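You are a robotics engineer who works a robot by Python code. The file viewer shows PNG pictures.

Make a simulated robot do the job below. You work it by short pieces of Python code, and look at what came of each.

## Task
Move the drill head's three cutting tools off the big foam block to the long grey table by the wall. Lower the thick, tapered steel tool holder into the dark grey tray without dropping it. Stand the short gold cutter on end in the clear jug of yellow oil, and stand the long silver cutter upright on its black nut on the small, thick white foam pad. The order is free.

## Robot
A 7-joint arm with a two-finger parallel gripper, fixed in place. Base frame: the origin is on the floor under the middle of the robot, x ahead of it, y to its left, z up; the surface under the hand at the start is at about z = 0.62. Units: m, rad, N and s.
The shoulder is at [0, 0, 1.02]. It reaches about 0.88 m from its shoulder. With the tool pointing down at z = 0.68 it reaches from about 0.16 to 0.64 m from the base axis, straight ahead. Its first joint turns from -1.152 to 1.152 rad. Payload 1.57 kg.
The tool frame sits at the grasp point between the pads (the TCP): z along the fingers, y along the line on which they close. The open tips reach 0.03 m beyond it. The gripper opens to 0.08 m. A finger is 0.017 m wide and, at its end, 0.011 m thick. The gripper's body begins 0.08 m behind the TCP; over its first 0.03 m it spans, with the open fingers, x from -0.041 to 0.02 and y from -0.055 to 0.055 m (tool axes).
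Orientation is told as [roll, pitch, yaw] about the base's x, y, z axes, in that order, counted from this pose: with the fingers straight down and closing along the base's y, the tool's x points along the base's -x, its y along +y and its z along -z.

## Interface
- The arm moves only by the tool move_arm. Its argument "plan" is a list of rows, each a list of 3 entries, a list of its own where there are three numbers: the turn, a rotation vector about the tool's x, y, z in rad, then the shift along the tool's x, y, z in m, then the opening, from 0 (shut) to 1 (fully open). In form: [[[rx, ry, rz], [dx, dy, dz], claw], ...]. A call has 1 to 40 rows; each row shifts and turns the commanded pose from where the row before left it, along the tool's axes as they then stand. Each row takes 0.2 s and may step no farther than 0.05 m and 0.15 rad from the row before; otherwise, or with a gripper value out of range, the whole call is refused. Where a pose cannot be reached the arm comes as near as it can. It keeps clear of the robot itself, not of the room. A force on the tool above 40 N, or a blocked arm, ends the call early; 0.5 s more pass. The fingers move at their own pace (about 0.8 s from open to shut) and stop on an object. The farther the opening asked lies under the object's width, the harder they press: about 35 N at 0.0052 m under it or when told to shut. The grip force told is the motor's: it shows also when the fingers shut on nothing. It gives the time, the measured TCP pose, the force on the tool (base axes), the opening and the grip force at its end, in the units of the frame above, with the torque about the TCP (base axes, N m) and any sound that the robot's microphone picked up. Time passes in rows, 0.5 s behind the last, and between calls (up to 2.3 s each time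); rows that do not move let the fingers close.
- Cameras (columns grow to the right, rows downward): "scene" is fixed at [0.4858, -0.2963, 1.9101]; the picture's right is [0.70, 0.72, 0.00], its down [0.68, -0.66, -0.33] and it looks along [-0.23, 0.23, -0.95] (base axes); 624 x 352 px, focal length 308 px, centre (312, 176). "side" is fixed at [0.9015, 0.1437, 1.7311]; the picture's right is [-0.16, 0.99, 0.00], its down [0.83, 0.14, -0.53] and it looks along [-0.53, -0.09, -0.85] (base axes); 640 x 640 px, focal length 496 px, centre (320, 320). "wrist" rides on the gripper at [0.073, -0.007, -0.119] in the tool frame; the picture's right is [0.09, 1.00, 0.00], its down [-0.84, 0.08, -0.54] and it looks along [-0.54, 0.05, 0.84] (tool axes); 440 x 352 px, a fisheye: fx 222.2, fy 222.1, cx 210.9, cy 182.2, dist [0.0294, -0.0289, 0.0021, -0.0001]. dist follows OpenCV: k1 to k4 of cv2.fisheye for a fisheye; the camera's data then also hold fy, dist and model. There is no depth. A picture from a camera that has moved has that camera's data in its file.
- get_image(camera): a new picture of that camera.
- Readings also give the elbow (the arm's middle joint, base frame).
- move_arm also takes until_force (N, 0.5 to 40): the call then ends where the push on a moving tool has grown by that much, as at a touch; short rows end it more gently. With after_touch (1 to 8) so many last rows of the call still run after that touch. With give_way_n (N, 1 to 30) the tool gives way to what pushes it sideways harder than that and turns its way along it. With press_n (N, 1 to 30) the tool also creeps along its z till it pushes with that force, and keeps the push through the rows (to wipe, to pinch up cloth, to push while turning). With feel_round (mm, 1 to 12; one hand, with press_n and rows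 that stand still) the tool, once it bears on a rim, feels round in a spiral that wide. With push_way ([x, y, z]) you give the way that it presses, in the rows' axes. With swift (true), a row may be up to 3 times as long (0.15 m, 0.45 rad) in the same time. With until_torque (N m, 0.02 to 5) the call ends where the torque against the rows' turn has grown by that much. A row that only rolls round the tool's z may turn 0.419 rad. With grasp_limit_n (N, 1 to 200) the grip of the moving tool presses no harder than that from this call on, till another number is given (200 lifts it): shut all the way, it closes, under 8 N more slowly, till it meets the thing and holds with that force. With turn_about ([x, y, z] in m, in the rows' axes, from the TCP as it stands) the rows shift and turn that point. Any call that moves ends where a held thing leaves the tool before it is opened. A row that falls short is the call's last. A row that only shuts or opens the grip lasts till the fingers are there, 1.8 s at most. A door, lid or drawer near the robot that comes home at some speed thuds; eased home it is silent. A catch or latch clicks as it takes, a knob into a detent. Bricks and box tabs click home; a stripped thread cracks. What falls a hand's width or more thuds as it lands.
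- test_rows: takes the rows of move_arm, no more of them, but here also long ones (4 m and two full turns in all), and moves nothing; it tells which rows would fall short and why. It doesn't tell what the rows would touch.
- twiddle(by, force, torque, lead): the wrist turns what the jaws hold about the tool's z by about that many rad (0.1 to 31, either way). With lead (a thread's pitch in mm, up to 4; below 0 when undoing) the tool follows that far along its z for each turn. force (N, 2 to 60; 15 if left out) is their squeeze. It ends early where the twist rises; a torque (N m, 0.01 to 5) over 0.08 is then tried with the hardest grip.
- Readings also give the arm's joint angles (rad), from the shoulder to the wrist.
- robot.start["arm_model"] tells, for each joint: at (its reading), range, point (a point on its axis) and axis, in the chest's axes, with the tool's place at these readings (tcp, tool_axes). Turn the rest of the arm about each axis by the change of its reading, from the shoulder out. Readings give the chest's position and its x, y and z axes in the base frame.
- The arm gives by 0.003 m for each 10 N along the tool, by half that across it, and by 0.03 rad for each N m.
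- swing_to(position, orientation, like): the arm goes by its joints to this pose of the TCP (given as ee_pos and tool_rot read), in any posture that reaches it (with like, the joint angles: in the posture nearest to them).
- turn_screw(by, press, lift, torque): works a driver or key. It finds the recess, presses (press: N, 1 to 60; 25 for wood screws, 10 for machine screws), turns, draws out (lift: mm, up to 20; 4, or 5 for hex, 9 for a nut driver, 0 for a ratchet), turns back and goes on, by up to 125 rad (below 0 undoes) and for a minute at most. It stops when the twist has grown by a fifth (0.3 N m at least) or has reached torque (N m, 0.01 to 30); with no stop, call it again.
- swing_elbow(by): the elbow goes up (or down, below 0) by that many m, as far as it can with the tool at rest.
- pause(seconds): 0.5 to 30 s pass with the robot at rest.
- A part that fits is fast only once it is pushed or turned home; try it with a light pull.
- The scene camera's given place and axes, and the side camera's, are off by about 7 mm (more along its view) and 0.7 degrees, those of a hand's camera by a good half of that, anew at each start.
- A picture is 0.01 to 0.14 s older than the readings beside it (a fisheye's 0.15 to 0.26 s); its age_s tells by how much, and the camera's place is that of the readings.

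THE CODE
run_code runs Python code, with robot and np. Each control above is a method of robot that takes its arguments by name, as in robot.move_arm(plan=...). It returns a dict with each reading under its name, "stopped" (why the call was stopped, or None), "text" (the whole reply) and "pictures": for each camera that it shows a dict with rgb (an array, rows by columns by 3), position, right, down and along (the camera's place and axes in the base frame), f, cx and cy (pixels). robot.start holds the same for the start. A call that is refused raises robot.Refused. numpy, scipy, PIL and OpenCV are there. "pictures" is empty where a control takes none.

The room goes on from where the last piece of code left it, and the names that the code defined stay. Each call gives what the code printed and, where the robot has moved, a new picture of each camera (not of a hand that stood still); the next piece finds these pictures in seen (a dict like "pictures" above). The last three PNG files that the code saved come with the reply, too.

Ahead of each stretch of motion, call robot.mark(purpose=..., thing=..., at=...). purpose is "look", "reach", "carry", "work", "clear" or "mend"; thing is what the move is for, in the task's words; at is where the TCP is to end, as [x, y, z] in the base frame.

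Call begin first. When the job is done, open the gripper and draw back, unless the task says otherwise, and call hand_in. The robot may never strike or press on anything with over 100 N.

Request:
begin()

```text
The code runs in /workdir/runs/start0.
t: 0.0
ee_pos: [0.3837, -0.0588, 1.2273]
tool_rot: [0.001, -0.002, 0.0]
wrist_force: [-0.1, -0.1, 0.3]
ft_torque: [-0.02, 0.01, -0.01]
grip_width: 0.0803
gripper_force: 0.0
joint angles: [0.154, 0.244, -0.073, 1.248, 0.002, 1.719, -0.154]
elbow: [0.1065, -0.0157, 1.3768]
chest position: [0.0006, 0.0002, 1.0201]
chest axes: [[1.0, 0.0, 0.0], [0.0, 1.0, 0.0], [0.0, 0.0, 1.0]]
at 0 s; pictures: scene, wrist, side
```

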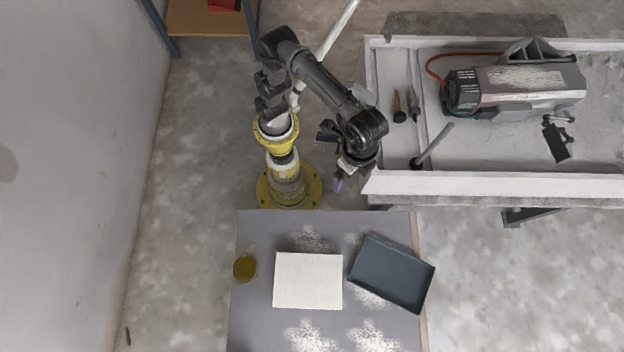

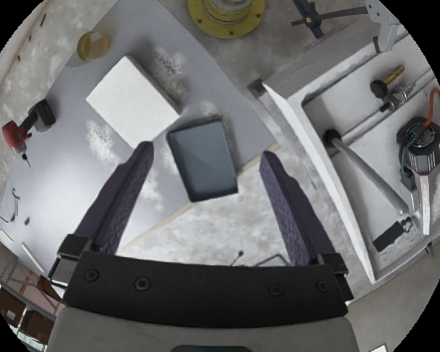

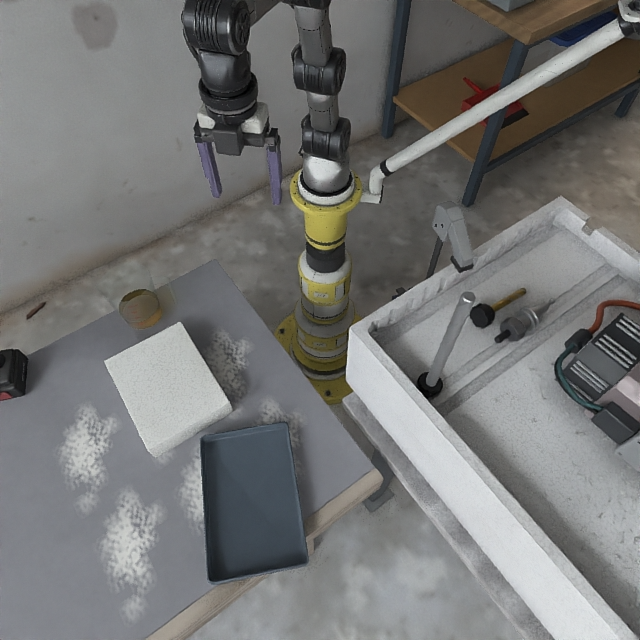

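```python
from PIL import Image
import cv2
S=robot.start
print(S.keys())
print(S['arm_model'])
for k,p in S['pictures'].items():
    print(k,{a:b for a,b in p.items() if a!='rgb'})
def crop(p,box,s,name,grid=True):
    x0,y0,x1,y1=box
    im=p['rgb'][y0:y1,x0:x1]
    im=cv2.resize(im,None,fx=s,fy=s,interpolation=cv2.INTER_CUBIC).copy()
    if grid:
        st=10 if s>=6 else 20
        for x in range((x0//st+1)*st,x1,st):
            X=int((x-x0+.5)*s)
            cv2.line(im,(X,0),(X,8),(255,0,0),1); cv2.putText(im,str(x),(X-12,20),0,0.4,(255,0,0),1)
            for y in range((y0//st+1)*st,y1,st):
                cv2.circle(im,(X,int((y-y0+.5)*s)),1,(255,0,0),-1)
        for y in range((y0//st+1)*st,y1,st):
            Y=int((y-y0+.5)*s)
            cv2.line(im,(0,Y),(8,Y),(255,0,0),1); cv2.putText(im,str(y),(10,Y+4),0,0.4,(255,0,0),1)
    Image.fromarray(im).save(name)
P0=S['pictures']
crop(P0['side'],(400,260,570,420),6,'a.png')
crop(P0['scene'],(360,60,480,190),8,'b.png')
crop(P0['wrist'],(300,40,440,240),5,'c.png')
```

```text
dict_keys(['stopped', 'text', 't', 'ee_pos', 'tool_rot', 'wrist_force', 'ft_torque', 'grip_width', 'gripper_force', 'joint angles', 'elbow', 'chest position', 'chest axes', 'pictures', 'arm_model'])
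{'at': [0.15394, 0.24522, -0.07313, 1.24756, 0.00175, 1.7195, -0.15411], 'range': [[-1.11701, 1.11701], [-1.46608, 2.05949], [-0.45379, 1.65806], [0.03491, 2.56563], [-2.86234, 2.86234], [-2.00713, 2.00713], [-3.00197, 3.00197]], 'point': [[0.0, 0.0, -0.118], [0.0, 0.0, 0.0], [0.0443, -0.0069, 0.1793], [0.1035, -0.0161, 0.3564], [0.19, -0.0295, 0.3987], [0.383, -0.0594, 0.4285], [0.3831, -0.0593, 0.3625]], 'axis': [[0.0, 0.0, -1.0], [0.1533, 0.9882, 0.0], [0.1533, 0.9882, 0.0], [0.1533, 0.9882, 0.0], [0.9769, -0.1515, 0.1505], [0.153, 0.9882, 0.0017], [0.0026, 0.0013, -1.0]], 'slides': [False, False, False, False, False, False, False], 'tcp': [0.3835, -0.0591, 0.2075], 'tool_axes': [[-1.0, -0.0004, -0.0026], [-0.0004, 1.0, 0.0013], [0.0026, 0.0013, -1.0]]}
scene {'position': array([ 0.4858, -0.2963,  1.9101]), 'right': array([0.6982, 0.7159, 0.    ]), 'down': array([ 0.6769, -0.6602, -0.3256]), 'along': array([-0.2331,  0.2273, -0.9455]), 'f': 308.1, 'cx': 312.0, 'cy': 176.0, 'age_s': 0.115}
wrist {'position': array([ 0.3102, -0.066 ,  1.3467]), 'right': array([-9.210e-02,  9.957e-01, -1.000e-04]), 'down': array([0.8347, 0.0773, 0.5454]), 'along': array([ 0.5431,  0.0502, -0.8382]), 'f': 222.2, 'cx': 210.9, 'cy': 182.2, 'fy': 222.1, 'dist': array([ 0.0294, -0.0289,  0.0021, -0.0001]), 'model': 'fisheye', 'age_s': 0.225}
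side {'position': array([0.9015, 0.1437, 1.7311]), 'right': array([-0.1647,  0.9863,  0.    ]), 'down': array([ 0.8348,  0.1394, -0.5326]), 'along': array([-0.5254, -0.0877, -0.8463]), 'f': 495.8, 'cx': 320.0, 'cy': 320.0, 'age_s': 0.074}
at 0 s; pictures: a.png, b.png, c.png
```

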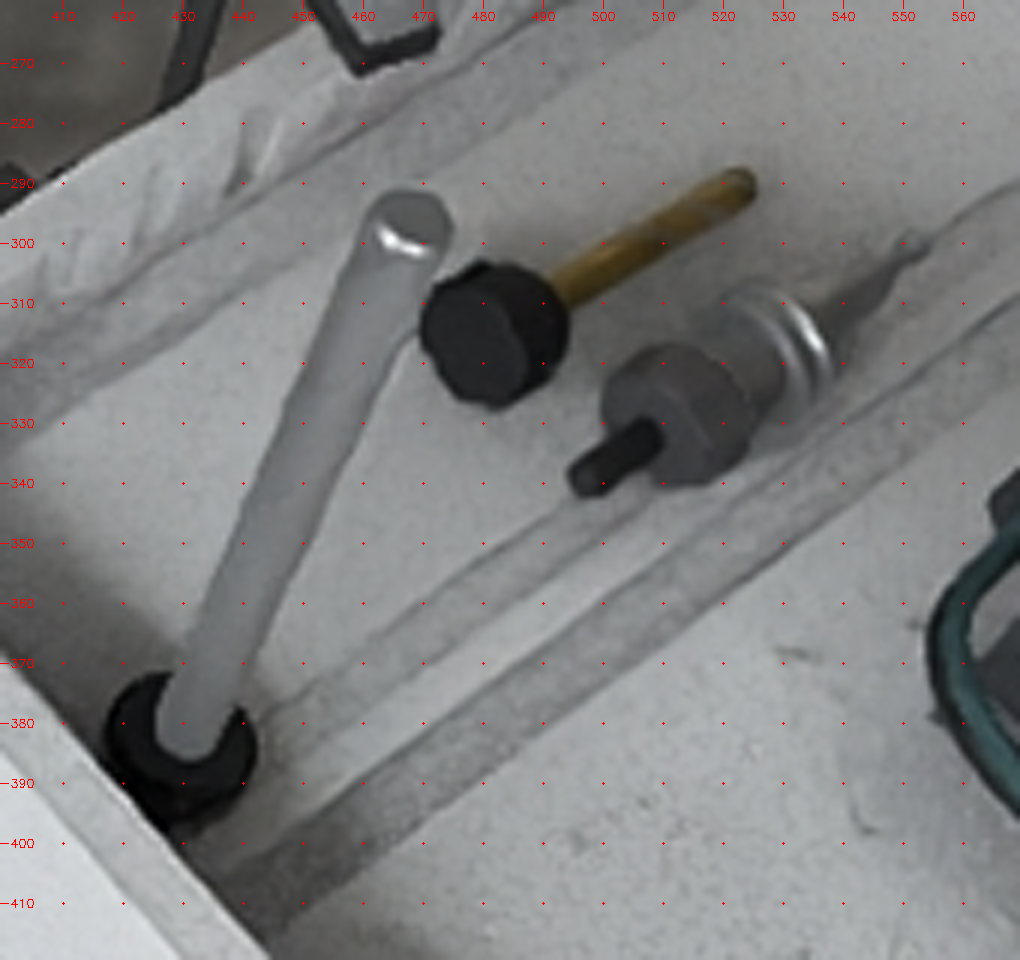

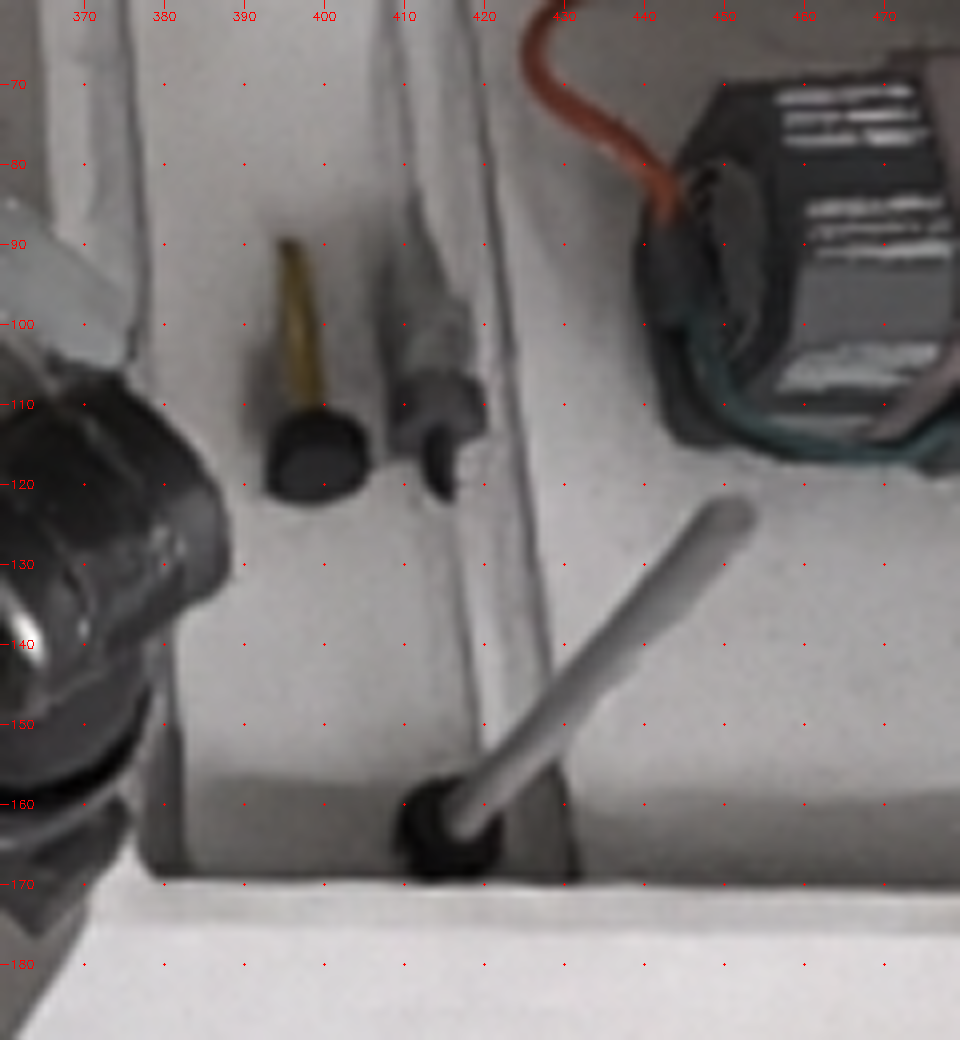

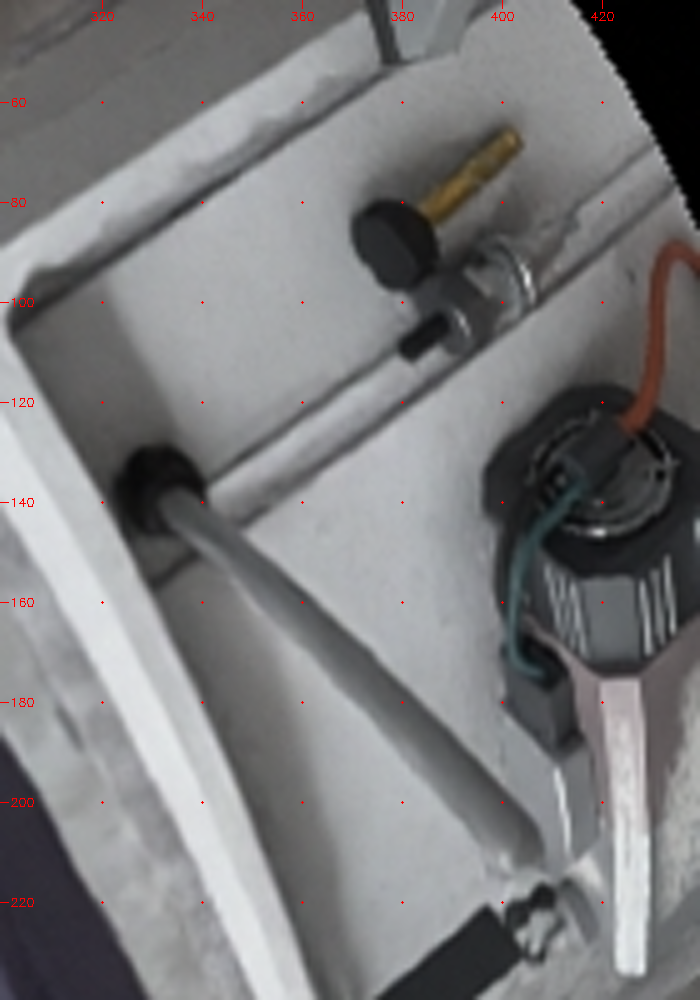

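```python
def ray(p,u,v):
    if p.get('model')=='fisheye':
        K=np.array([[p['f'],0,p['cx']],[0,p['fy'],p['cy']],[0,0,1.]])
        xd=(u-p['cx'])/p['f']; yd=(v-p['cy'])/p['fy']; td=np.hypot(xd,yd); t=td;k=p['dist']
        for i in range(50): t=td/(1+k[0]*t**2+k[1]*t**4+k[2]*t**6+k[3]*t**8)
        d=p['along']*np.cos(t)+np.sin(t)*(xd*p['right']+yd*p['down'])/max(td,1e-9)
    else:
        d=p['along']+p['right']*(u-p['cx'])/p['f']+p['down']*(v-p['cy'])/p['f']
    return np.array(p['position']),d/np.linalg.norm(d)
def proj(p,X):
    d=np.array(X)-p['position']; x,y,z=d@p['right'],d@p['down'],d@p['along']
    if p.get('model')=='fisheye':
        r=np.hypot(x,y); t=np.arctan2(r,z);k=p['dist']; td=t*(1+k[0]*t**2+k[1]*t**4+k[2]*t**6+k[3]*t**8)
        return np.array([p['cx']+p['f']*td*x/r,p['cy']+p['fy']*td*y/r]).T
    return np.array([p['cx']+p['f']*x/z,p['cy']+p['f']*y/z]).T
def tri(*obs):
    A=np.zeros((3,3));b=np.zeros(3)
    for p,u,v in obs:
        o,d=ray(p,u,v); M=np.eye(3)-np.outer(d,d); A+=M;b+=M@o
    X=np.linalg.solve(A,b)
    return X.round(4),[ (proj(p,X)-[u,v]).round(1) for p,u,v in obs]
def onz(p,u,v,z):
    o,d=ray(p,u,v); return (o+d*(z-o[2])/d[2]).round(4)
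sc,si,wr=P0['scene'],P0['side'],P0['wrist']
print('silver top',tri((sc,450.5,123.5),(si,467.5,296),(wr,404,210)))
print('silver nut top',tri((sc,416.5,162),(si,430.5,381),(wr,334,139)))
print('gold tip',tri((sc,395.5,90),(si,523.5,290),(wr,402.5,66.5)))
print('gold nut face',tri((sc,399.5,118.5),(si,479,317.5),(wr,377,90.5)))
print('holder pin',tri((sc,415,121),(si,497,339.5),(wr,381,110)))
print('holder tail',tri((sc,411,85),(si,552,300),(wr,416,81)))
crop(si,(90,260,330,480),4,'a.png')
crop(sc,(220,200,450,330),5,'b.png')
crop(wr,(60,10,290,220),4,'c.png')
```

```text
silver top (array([0.4622, 0.2797, 1.141 ]), [array([2.7, 0.5]), array([-5. ,  0.8]), array([ 3.3, -3.2])])
silver nut top (array([0.4604, 0.2792, 0.8482]), [array([2. , 0.1]), array([-4.7,  1. ]), array([ 2.4, -2.3])])
gold tip (array([0.1949, 0.478 , 0.8267]), [array([ 1.8, -0.3]), array([-3.8,  2.4]), array([ 1.5, -2.3])])
gold nut face (array([0.2985, 0.3737, 0.8494]), [array([ 2.2, -0. ]), array([-3.9,  1.7]), array([ 1.8, -2.8])])
holder pin (array([0.347 , 0.4088, 0.8495]), [array([ 2.1, -0.2]), array([-4.5,  1.8]), array([ 1.9, -2.4])])
holder tail (array([0.2232, 0.5322, 0.8437]), [array([ 1.4, -1.5]), array([-3.4,  1.8]), array([ 0.1, -1. ])])
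at 0 s; pictures: a.png, b.png, c.png
```

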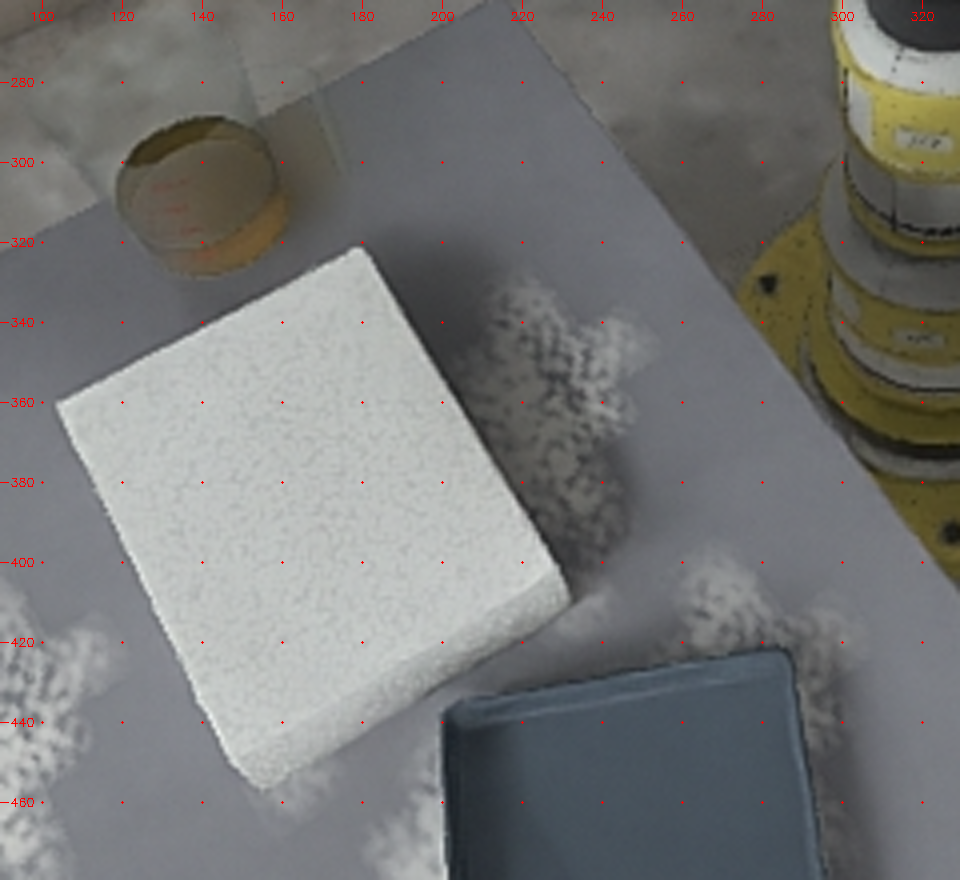

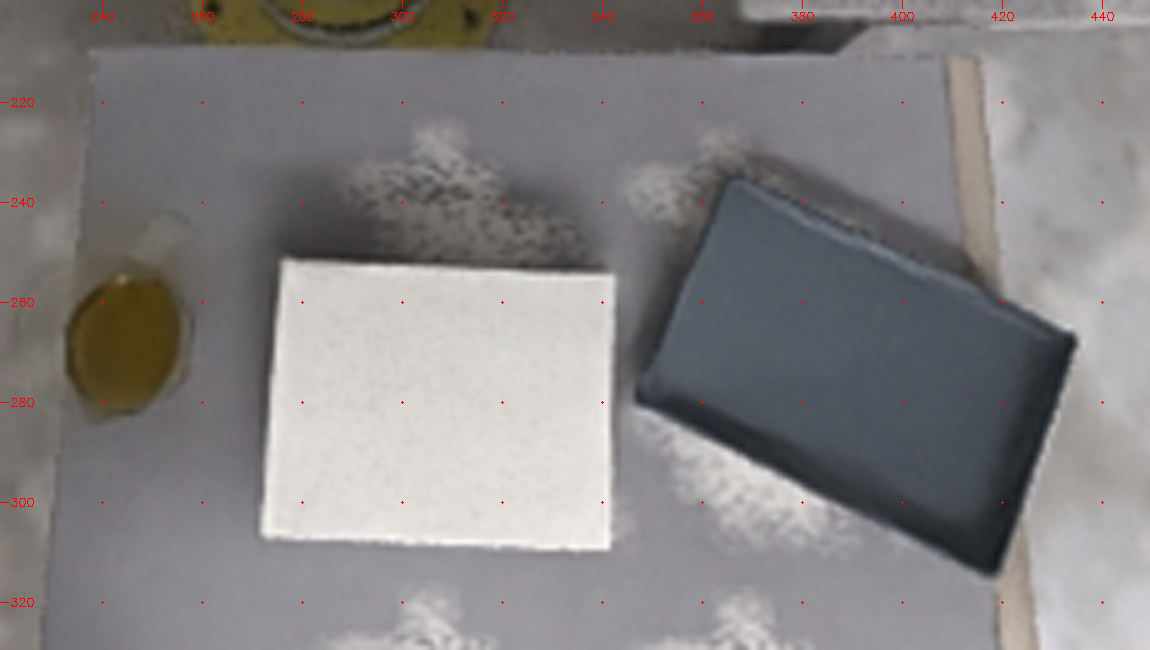

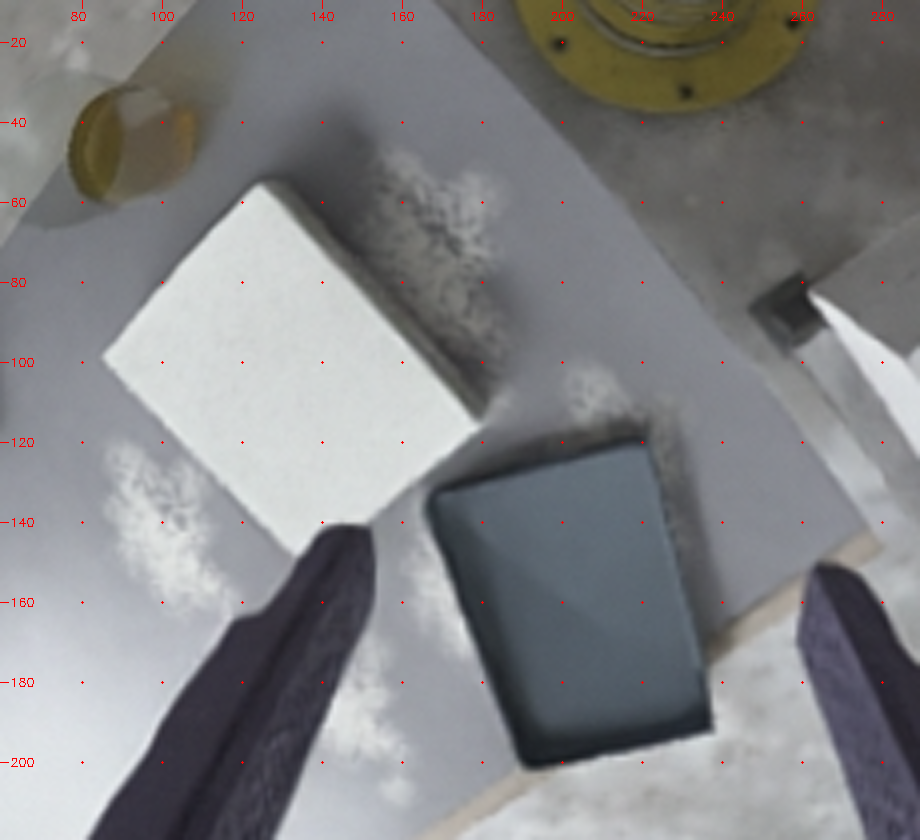

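```python
def enh(p,box,s,name,lo=None,hi=None):
    q=dict(p); x0,y0,x1,y1=box
    a=p['rgb'].astype(float); r=a[y0:y1,x0:x1]
    lo=np.percentile(r,2) if lo is None else lo; hi=np.percentile(r,98) if hi is None else hi
    q['rgb']=np.clip((a-lo)/(hi-lo)*255,0,255).astype(np.uint8); crop(q,box,s,name)
enh(si,(70,220,200,340),8,'a.png',70,160)
enh(sc,(210,225,290,305),12,'b.png',70,170)
crop(si,(170,90,320,230),7,'c.png')
for y in(-.04,.04):
    X=np.array([0.3837,-0.0588+y,1.1973]);print(proj(si,X),proj(sc,X),proj(wr,X))
```

```text
[217.59185037 199.0488034 ] [341.08400463 189.51921484] [158.55101004 152.10615675]
[269.62311552 205.39053541] [363.58139866 167.80806543] [263.21986825 160.77894733]
at 0 s; pictures: a.png, b.png, c.png
```

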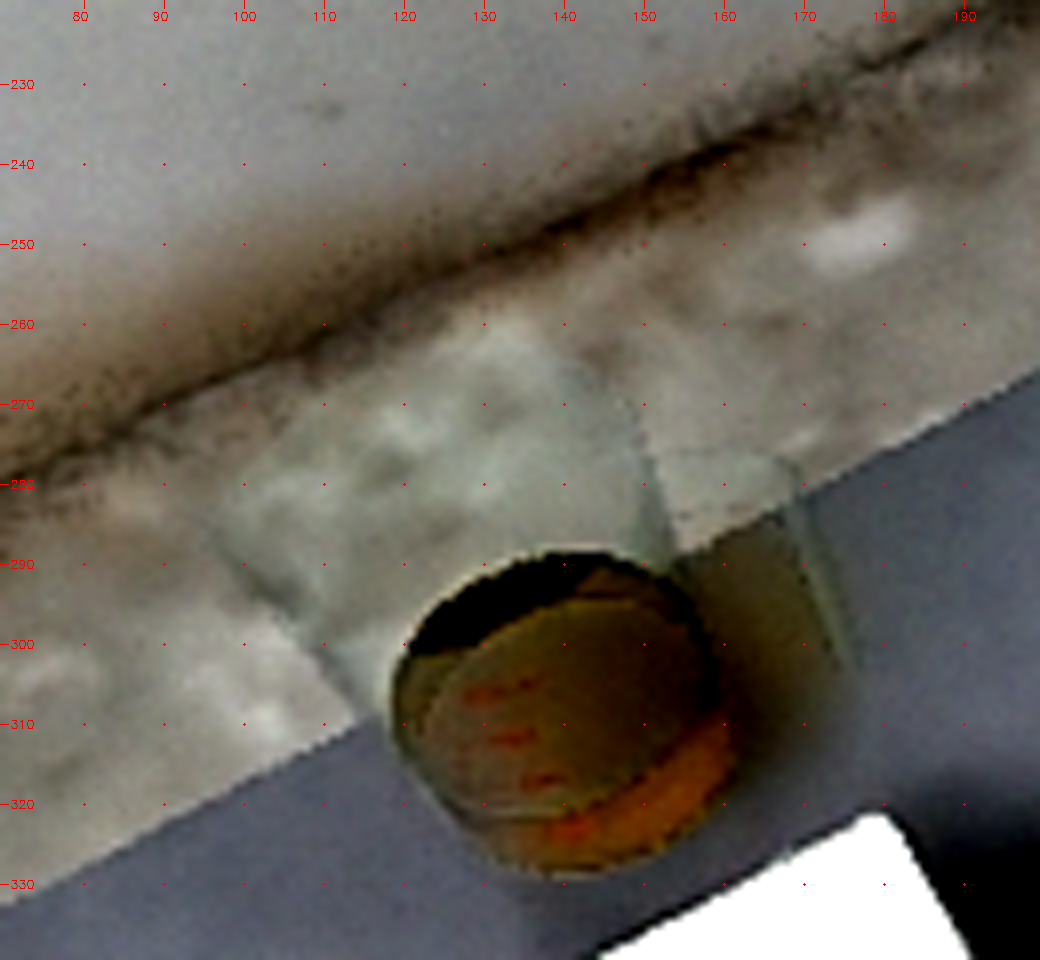

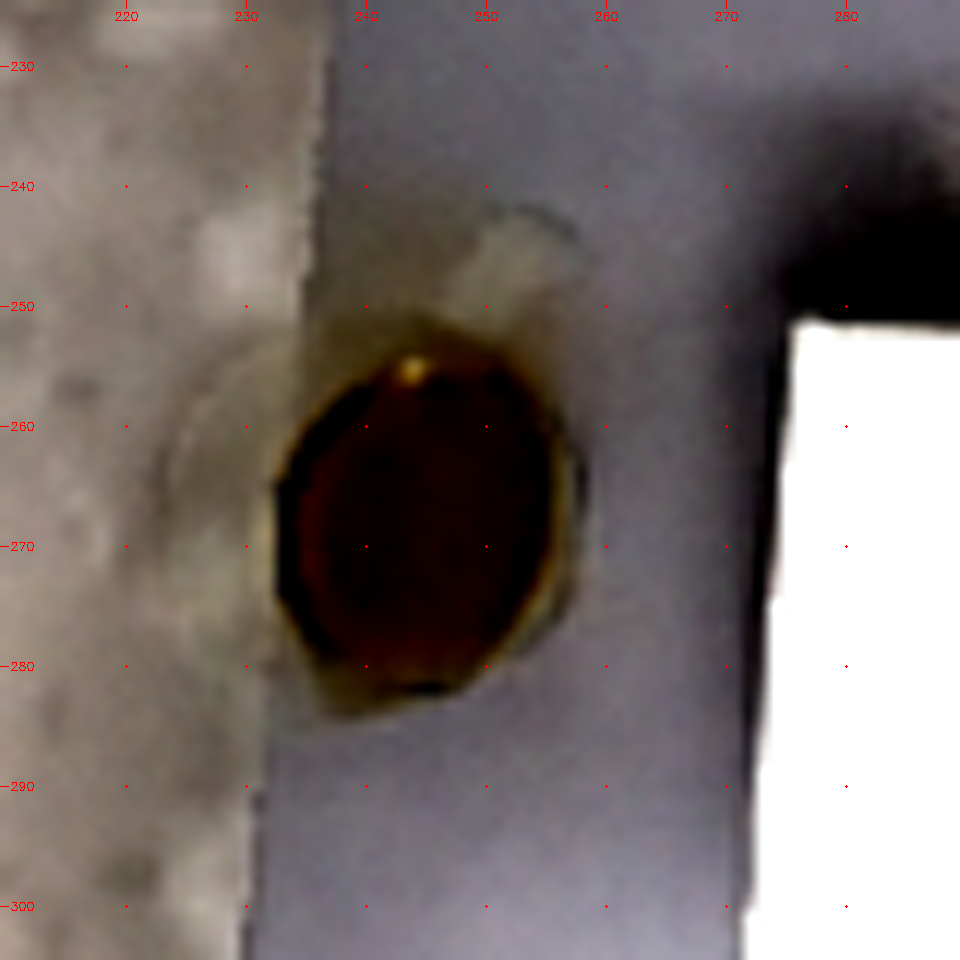

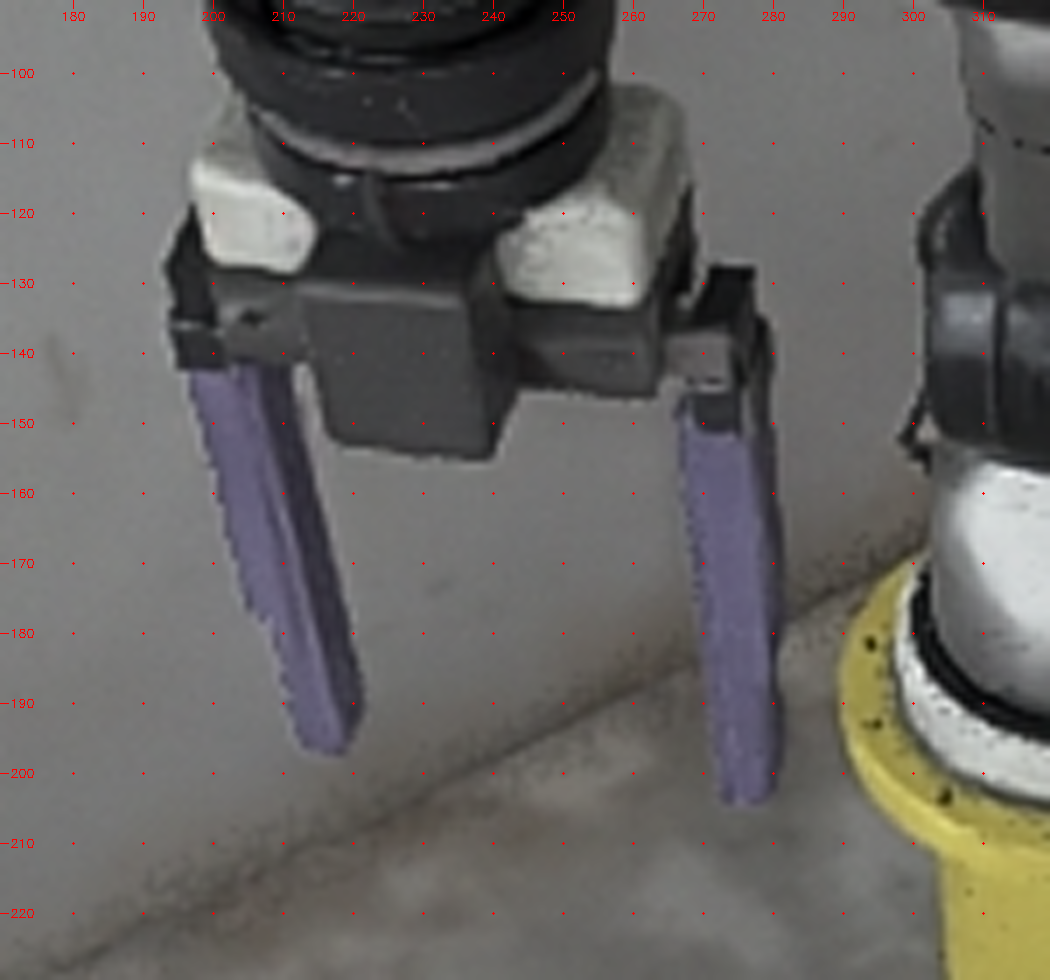

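```python
crop(si,(330,130,640,440),3,'a.png')
crop(sc,(290,0,450,215),5,'b.png')
crop(wr,(230,0,440,150),5,'c.png')
```

```text
at 0 s; pictures: a.png, b.png, c.png
```

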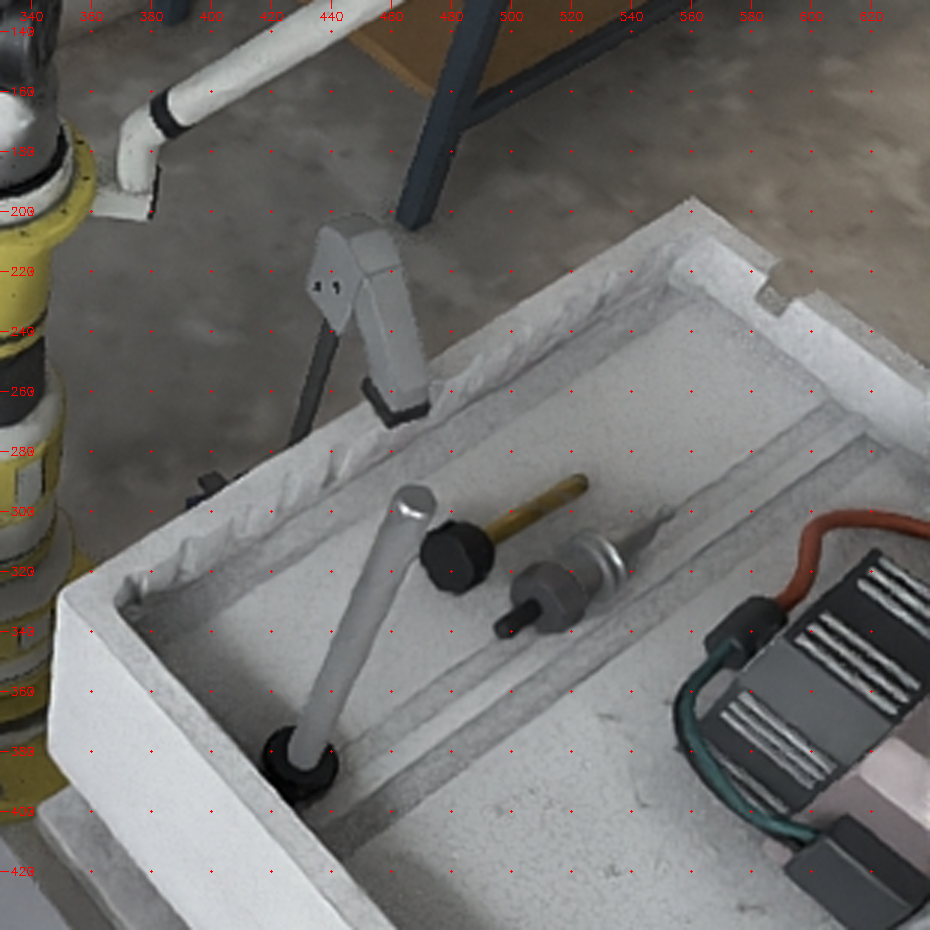

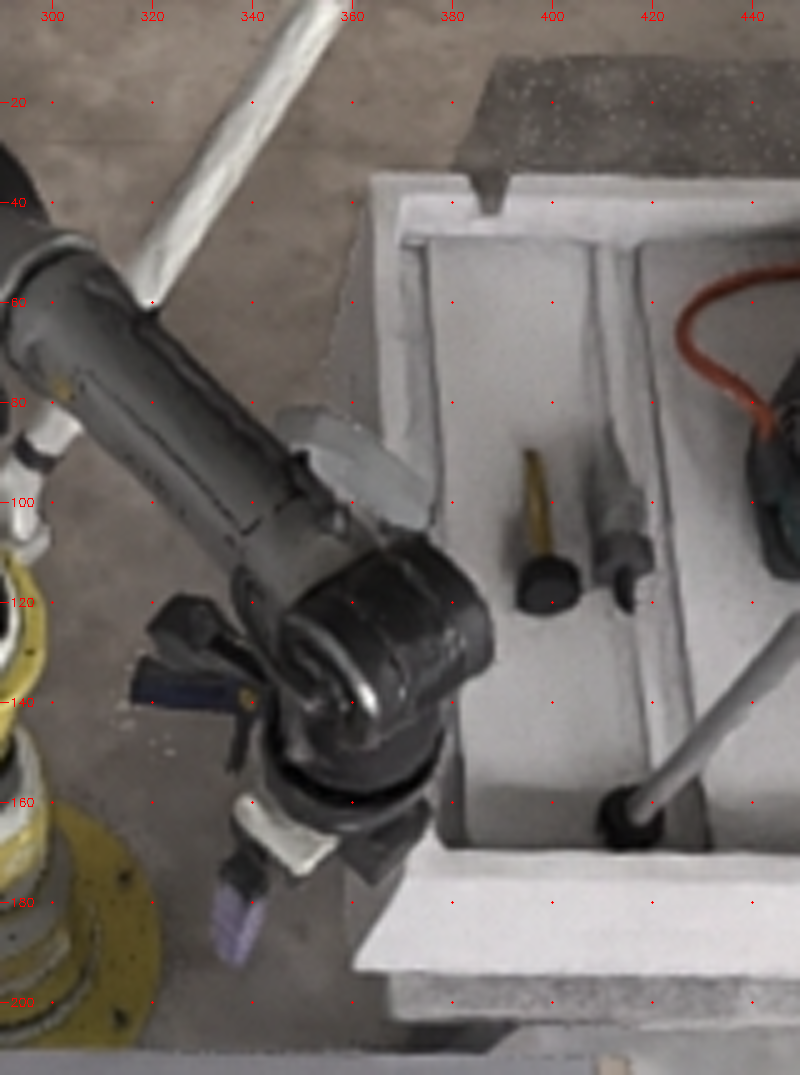

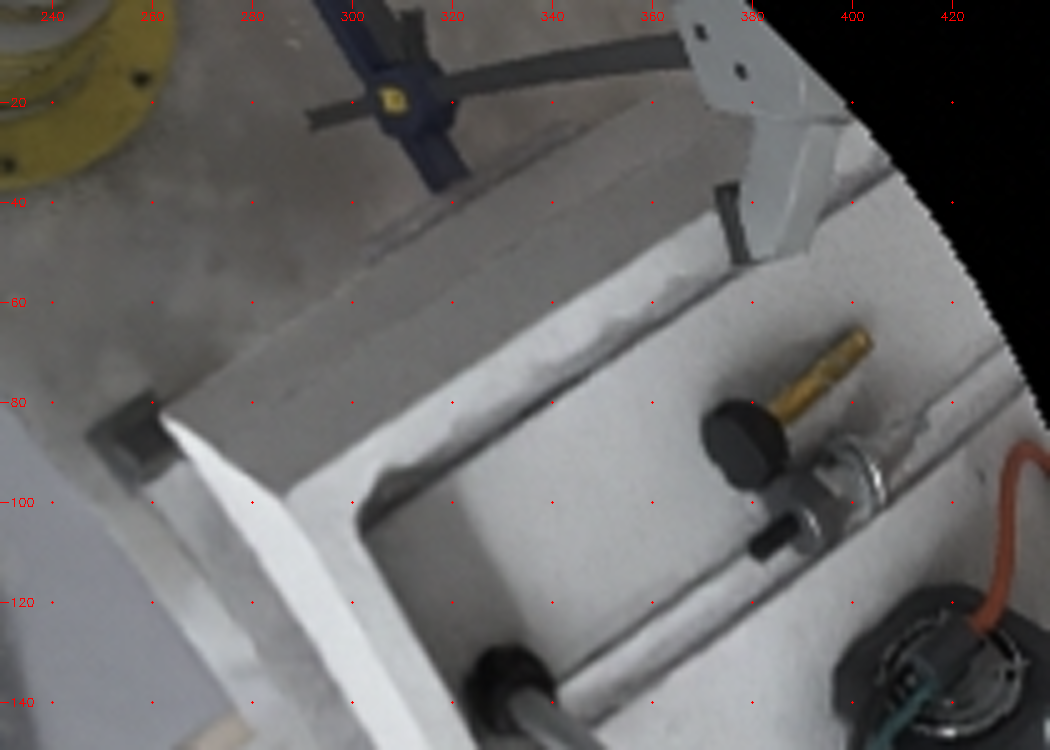

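```python
from scipy.spatial.transform import Rotation as Ro
from scipy.optimize import least_squares
R0=np.diag([-1.,1,-1])
def Rof(rpy): return Ro.from_euler('xyz',rpy).as_matrix()@R0
def rpyof(R): return Ro.from_matrix(R@R0.T).as_euler('xyz')
V={'sc':('scene',sc),'si':('side',si),'w0':('wrist',wr)}
OBS={
'stop':{'sc':(450.5,123.5),'si':(467.5,296.5)},
'snut':{'sc':(416.5,162),'si':(430.5,381),'w0':(334,139)},
'gtip':{'sc':(395.5,90),'si':(523.5,290),'w0':(402.5,66.5)},
'gnut':{'sc':(399.5,118.5),'si':(479,317.5),'w0':(377,90.5)},
'hpin':{'sc':(415,121),'si':(497,339.5),'w0':(381,110)},
'htail':{'sc':(411,85),'si':(552,300),'w0':(416,81)},
'p1':{'si':(179.5,321),'sc':(275.8,251),'w0':(124.5,54.5)},
'p2':{'si':(103.3,360.3),'sc':(271.6,306.7),'w0':(85,98.5)},
'p3':{'si':(228.5,400.5),'sc':(342.6,254),'w0':(179.5,116)},
'p4':{'si':(145.5,448),'sc':(341.7,309.5)},
't1':{'si':(200,435),'sc':(346.5,280),'w0':(166,132.5)},
't2':{'si':(287.5,420.5),'sc':(366,234.5),'w0':(221,118.5)},
't3':{'si':(308,564),'sc':(435.3,267),'w0':(238,192)},
't4':{'si':(208,584),'sc':(419,315.5),'w0':(190.5,202.5)},
'tab1':{'si':(217,258),'sc':(238,209.5)},
'f1':{'si':(349.5,326),'w0':(286,99)},
'f2':{'si':(346,379),'sc':(360,193.3),'w0':(261.5,82)},
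'f3':{'si':(560,195),'sc':(363.7,34.3)},
'b1':{'si':(281.5,330.5),'w0':(199,20.5)},
'b2':{'si':(328,393),'w0':(230.7,32.5),'sc':(314,203)},
}
tcp0=np.array(S['ee_pos'])
KN=[('si',tcp0+[0,-.0445,-.029],(215.3,195.5),1.2),('si',tcp0+[0,.0445,-.029],(276,202.5),1.2),('sc',tcp0+[0,-.0445,-.029],(336.5,191),1.5),
 ('w0',tcp0+[0,-.0405,-.028],(152.5,149),2),('w0',tcp0+[0,.0405,-.028],(261,159.5),2)]
CI={'scene':0,'side':1,'wrist':2}
CAL=np.zeros((3,6))
def fix(p,cam,c=None):
    c=(CAL if c is None else c)[CI[cam]]
    M=np.array([p['right'],p['down'],p['along']]).T
    q=dict(p); q['position']=p['position']+M@c[:3]; M2=M@Ro.from_rotvec(c[3:]).as_matrix()
    q['right'],q['down'],q['along']=M2.T
    return q
def BA(verbose=True):
    global CAL,PT
    names=list(OBS)
    X0=np.array([tri(*[(V[k][1],*uv) for k,uv in OBS[n].items()])[0] for n in names])
    sig=np.array([[.005,.005,.009,.008,.008,.008]]*2+[[.003,.003,.004,.005,.005,.005]])
    def res(x):
        c=x[:18].reshape(3,6); X=x[18:].reshape(-1,3)
        F={k:fix(p,cam,c) for k,(cam,p) in V.items()}
        r=[(c/sig).ravel()]
        for n,Xi in zip(names,X):
            for k,uv in OBS[n].items(): r.append((proj(F[k],Xi)-uv)/0.8)
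        for k,Xi,uv,s in KN: r.append((proj(F[k],Xi)-uv)/s)
        return np.concatenate(r)
    o=least_squares(res,np.r_[CAL.ravel(),X0.ravel()],loss='soft_l1',f_scale=2,x_scale=0.005)
    CAL=o.x[:18].reshape(3,6); PT=dict(zip(names,o.x[18:].reshape(-1,3)))
    print(CAL.round(4))
    if verbose:
        for n in names: print(n,PT[n].round(4),{k:(proj(fix(V[k][1],V[k][0]),PT[n])-uv).round(1).tolist() for k,uv in OBS[n].items()})
        for k,Xi,uv,s in KN: print(k,(proj(fix(V[k][1],V[k][0]),Xi)-uv).round(1))
BA()
C=lambda k: fix(V[k][1],V[k][0])
print('jug base',tri((C('si'),142.5,311.5),(C('sc'),246.5,267.5)))
for z in(.72,.74,.76,.78):print(z,onz(C('si'),122.5,281,z))
print('clamp top',tri((C('si'),447,204),(C('sc'),349,84)),tri((C('si'),465,264),(C('sc'),375,102),(C('w0'),386,51)))
```

```text
[[ 0.0031  0.     -0.0022 -0.0024  0.0061  0.0023]
 [ 0.0004 -0.0012  0.0091 -0.0046 -0.0083  0.0013]
 [ 0.0028  0.0023 -0.0001  0.0018  0.0042  0.0027]]
stop [0.466  0.2782 1.1425] {'sc': [-0.1, 0.6], 'si': [0.2, -0.2]}
snut [0.4658 0.2763 0.8571] {'sc': [0.2, -0.2], 'si': [-0.4, 0.2], 'w0': [0.4, -0.2]}
gtip [0.2068 0.4672 0.8415] {'sc': [0.2, 0.2], 'si': [0.1, -0.1], 'w0': [-0.1, -0.1]}
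gnut [0.3075 0.367  0.8613] {'sc': [0.6, 0.3], 'si': [0.0, -0.1], 'w0': [-0.1, -0.3]}
hpin [0.3547 0.402  0.8611] {'sc': [0.3, -0.1], 'si': [-0.2, 0.1], 'w0': [0.1, -0.2]}
htail [0.2343 0.5201 0.8564] {'sc': [-0.6, -0.6], 'si': [0.3, -0.4], 'w0': [-1.8, 1.0]}
p1 [ 0.3185 -0.3137  0.6862] {'si': [0.7, -0.2], 'sc': [0.3, 0.9], 'w0': [-0.5, -0.2]}
p2 [ 0.453  -0.458   0.6856] {'si': [0.3, 0.0], 'sc': [0.2, 0.3], 'w0': [-0.5, -0.1]}
p3 [ 0.5052 -0.1377  0.693 ] {'si': [0.3, -0.1], 'sc': [-0.1, 0.4], 'w0': [-0.1, 0.1]}
p4 [ 0.6389 -0.2823  0.695 ] {'si': [0.2, -0.1], 'sc': [0.0, 0.4]}
t1 [ 0.5802 -0.1901  0.6495] {'si': [0.4, 0.4], 'sc': [-0.5, -0.9], 'w0': [-1.2, 0.5]}
t2 [ 0.5152 -0.0062  0.6505] {'si': [-0.6, 0.3], 'sc': [-0.5, -0.8], 'w0': [0.6, 0.2]}
t3 [0.7953 0.0932 0.652 ] {'si': [-0.4, 0.0], 'sc': [0.0, 0.0], 'w0': [0.7, -0.2]}
t4 [ 0.8612 -0.0889  0.6537] {'si': [-0.2, -0.1], 'sc': [0.3, 0.1], 'w0': [0.3, -0.3]}
tab1 [ 0.0597 -0.3086  0.6152] {'si': [-0.5, 0.4], 'sc': [0.0, -1.1]}
f1 [0.3849 0.1085 0.8832] {'si': [-0.2, 0.1], 'w0': [0.2, -0.1]}
f2 [0.3816 0.1099 0.6307] {'si': [-0.3, 0.1], 'sc': [-0.1, -0.1], 'w0': [0.4, -0.1]}
f3 [-0.0529  0.5483  0.8847] {'si': [0.1, -0.1], 'sc': [-0.1, 0.2]}
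b1 [ 0.1833 -0.1069  0.4709] {'si': [-1.3, 0.2], 'w0': [1.9, -0.4]}
b2 [0.1796 0.038  0.0645] {'si': [0.2, -0.1], 'w0': [0.1, 0.1], 'sc': [-0.2, 0.4]}
si [ 1.7 -0.1]
si [-0.4 -0.1]
sc [ 0.1 -1.2]
w0 [0.4 1.8]
w0 [-1.2 -0.2]
jug base (array([ 0.2758, -0.4414,  0.6346]), [array([ 1.1, -0.7]), array([-0. ,  0.8])])
0.72 [ 0.2474 -0.4798  0.72  ]
0.74 [ 0.2603 -0.4674  0.74  ]
0.76 [ 0.2732 -0.455   0.76  ]
0.78 [ 0.2861 -0.4426  0.78  ]
clamp top (array([0.107 , 0.2737, 0.9702]), [array([ 0.6, -0.5]), array([-0.1,  0.4])]) (array([0.2049, 0.3281, 0.9049]), [array([ 0.7, -1.3]), array([0.7, 0.1]), array([-1.2, -0.6])])
at 0 s; pictures: none, as the robot has not moved
```

```python
del OBS['b1']
EXTRA=[lambda P:np.array([(P[a][2]-P[b][2])/.002 for a,b in[('p1','p2'),('p1','p3'),('p2','p4'),('t1','t2'),('t2','t3'),('t1','t4'),('f1','f3')]]),
       lambda P:(P['stop'][:2]-P['snut'][:2])/.002, lambda P:np.array([(P['tab1'][2]-.62)/.004])]
def BA(verbose=True):
    global CAL,PT
    names=list(OBS)
    X0=np.array([tri(*[(C(k),*uv) for k,uv in OBS[n].items()])[0] for n in names])
    sig=np.array([[.005,.005,.009,.008,.008,.008]]*2+[[.003,.003,.004,.005,.005,.005]])
    def res(x):
        c=x[:18].reshape(3,6); X=x[18:].reshape(-1,3)
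        F={k:fix(p,cam,c) for k,(cam,p) in V.items()}
        r=[(c/sig).ravel()]
        for n,Xi in zip(names,X):
            for k,uv in OBS[n].items(): r.append((proj(F[k],Xi)-uv)/0.8)
        for k,Xi,uv,s in KN: r.append((proj(F[k],Xi)-uv)/s)
        P=dict(zip(names,X))
        for e in EXTRA: r.append(e(P))
        return np.concatenate(r)
    o=least_squares(res,np.r_[CAL.ravel(),X0.ravel()],loss='soft_l1',f_scale=2,x_scale=0.005)
    CAL=o.x[:18].reshape(3,6); PT=dict(zip(names,o.x[18:].reshape(-1,3)))
    print(CAL.round(4))
    if verbose:
        for n in names: print(n,PT[n].round(4),{k:(proj(C(k),PT[n])-uv).round(1).tolist() for k,uv in OBS[n].items()})
        for k,Xi,uv,s in KN: print(k,(proj(C(k),Xi)-uv).round(1))
BA()
def circle(c,r,n=(0,0,1),N=40):
    n=np.array(n,float);n/=np.linalg.norm(n); a=np.cross(n,[1,0.1,0.2]);a/=np.linalg.norm(a);b=np.cross(n,a)
    t=np.linspace(0,2*np.pi,N); return np.array(c)+r*(np.outer(np.cos(t),a)+np.outer(np.sin(t),b))
def overlay(p,box,s,name,curves,lo=None,hi=None):
    if lo is None: crop(p,box,s,name)
    else: enh(p,box,s,name,lo,hi)
    im=np.array(Image.open(name))
    for cv in curves:
        uv=(proj(p,np.atleast_2d(cv))-[box[0],box[1]]+.5)*s
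        for q in uv: cv2.circle(im,(int(q[0]),int(q[1])),1,(0,255,0),-1)
    Image.fromarray(im).save(name)
J=[.274,-.447]
cs=[circle(J+[.62],.048),circle(J+[.765],.058)]
overlay(C('si'),(70,220,200,340),8,'a.png',cs,70,160)
overlay(C('sc'),(210,225,290,305),12,'b.png',cs,70,170)
overlay(C('w0'),(40,5,130,85),11,'c.png',cs,70,170)
```

```text
[[ 0.0028  0.0006 -0.0004 -0.0015  0.0066  0.0026]
 [-0.0009 -0.0002  0.0097 -0.0032 -0.0068  0.003 ]
 [ 0.0027  0.0024 -0.0002  0.0016  0.0044  0.0007]]
stop [0.4658 0.2779 1.1419] {'sc': [-0.1, 0.7], 'si': [0.0, -0.3]}
snut [0.4655 0.2768 0.8561] {'sc': [0.3, -0.2], 'si': [-0.1, 0.4], 'w0': [0.5, -0.2]}
gtip [0.2057 0.4683 0.8397] {'sc': [0.1, 0.1], 'si': [0.0, -0.0], 'w0': [0.0, -0.1]}
gnut [0.3069 0.3675 0.8601] {'sc': [0.5, 0.2], 'si': [-0.0, -0.1], 'w0': [-0.0, -0.3]}
hpin [0.3541 0.4025 0.8599] {'sc': [0.2, -0.1], 'si': [-0.2, 0.1], 'w0': [0.1, -0.2]}
htail [0.2333 0.5213 0.8546] {'sc': [-0.7, -0.7], 'si': [0.3, -0.3], 'w0': [-1.8, 1.1]}
p1 [ 0.3194 -0.3116  0.6923] {'si': [0.4, -0.5], 'sc': [0.6, 0.8], 'w0': [-0.4, -0.1]}
p2 [ 0.4531 -0.4547  0.6922] {'si': [0.1, -0.3], 'sc': [0.6, 0.2], 'w0': [-0.5, 0.0]}
p3 [ 0.5045 -0.1377  0.6929] {'si': [0.3, 0.2], 'sc': [-0.2, 0.5], 'w0': [0.0, -0.2]}
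p4 [ 0.6372 -0.2828  0.6927] {'si': [0.4, 0.1], 'sc': [-0.4, 0.5]}
t1 [ 0.5795 -0.1893  0.6533] {'si': [0.4, 0.2], 'sc': [-0.3, -0.8], 'w0': [-1.1, 0.6]}
t2 [ 0.5149 -0.0062  0.6531] {'si': [-0.7, 0.2], 'sc': [-0.4, -0.7], 'w0': [0.7, 0.3]}
t3 [0.7945 0.0926 0.6531] {'si': [-0.2, -0.0], 'sc': [0.1, 0.2], 'w0': [0.6, -0.2]}
t4 [ 0.86   -0.0893  0.6537] {'si': [-0.0, 0.0], 'sc': [0.1, 0.2], 'w0': [0.2, -0.6]}
tab1 [ 0.0608 -0.3065  0.6195] {'si': [-0.7, 0.3], 'sc': [0.2, -1.3]}
f1 [0.3846 0.1084 0.8833] {'si': [-0.3, 0.1], 'w0': [0.3, -0.1]}
f2 [0.3813 0.1098 0.6315] {'si': [-0.5, 0.2], 'sc': [-0.1, -0.0], 'w0': [0.7, -0.1]}
f3 [-0.0541  0.5501  0.8834] {'si': [0.0, 0.0], 'sc': [-0.1, 0.1]}
b2 [0.1796 0.0382 0.0681] {'si': [-0.0, -0.1], 'w0': [0.5, 0.1], 'sc': [-0.2, 0.4]}
si [1.5 0.1]
si [-0.5 -0.1]
sc [ 0.1 -1.1]
w0 [0.4 1.5]
w0 [-1.2 -0.2]
at 0 s; pictures: a.png, b.png, c.png
```

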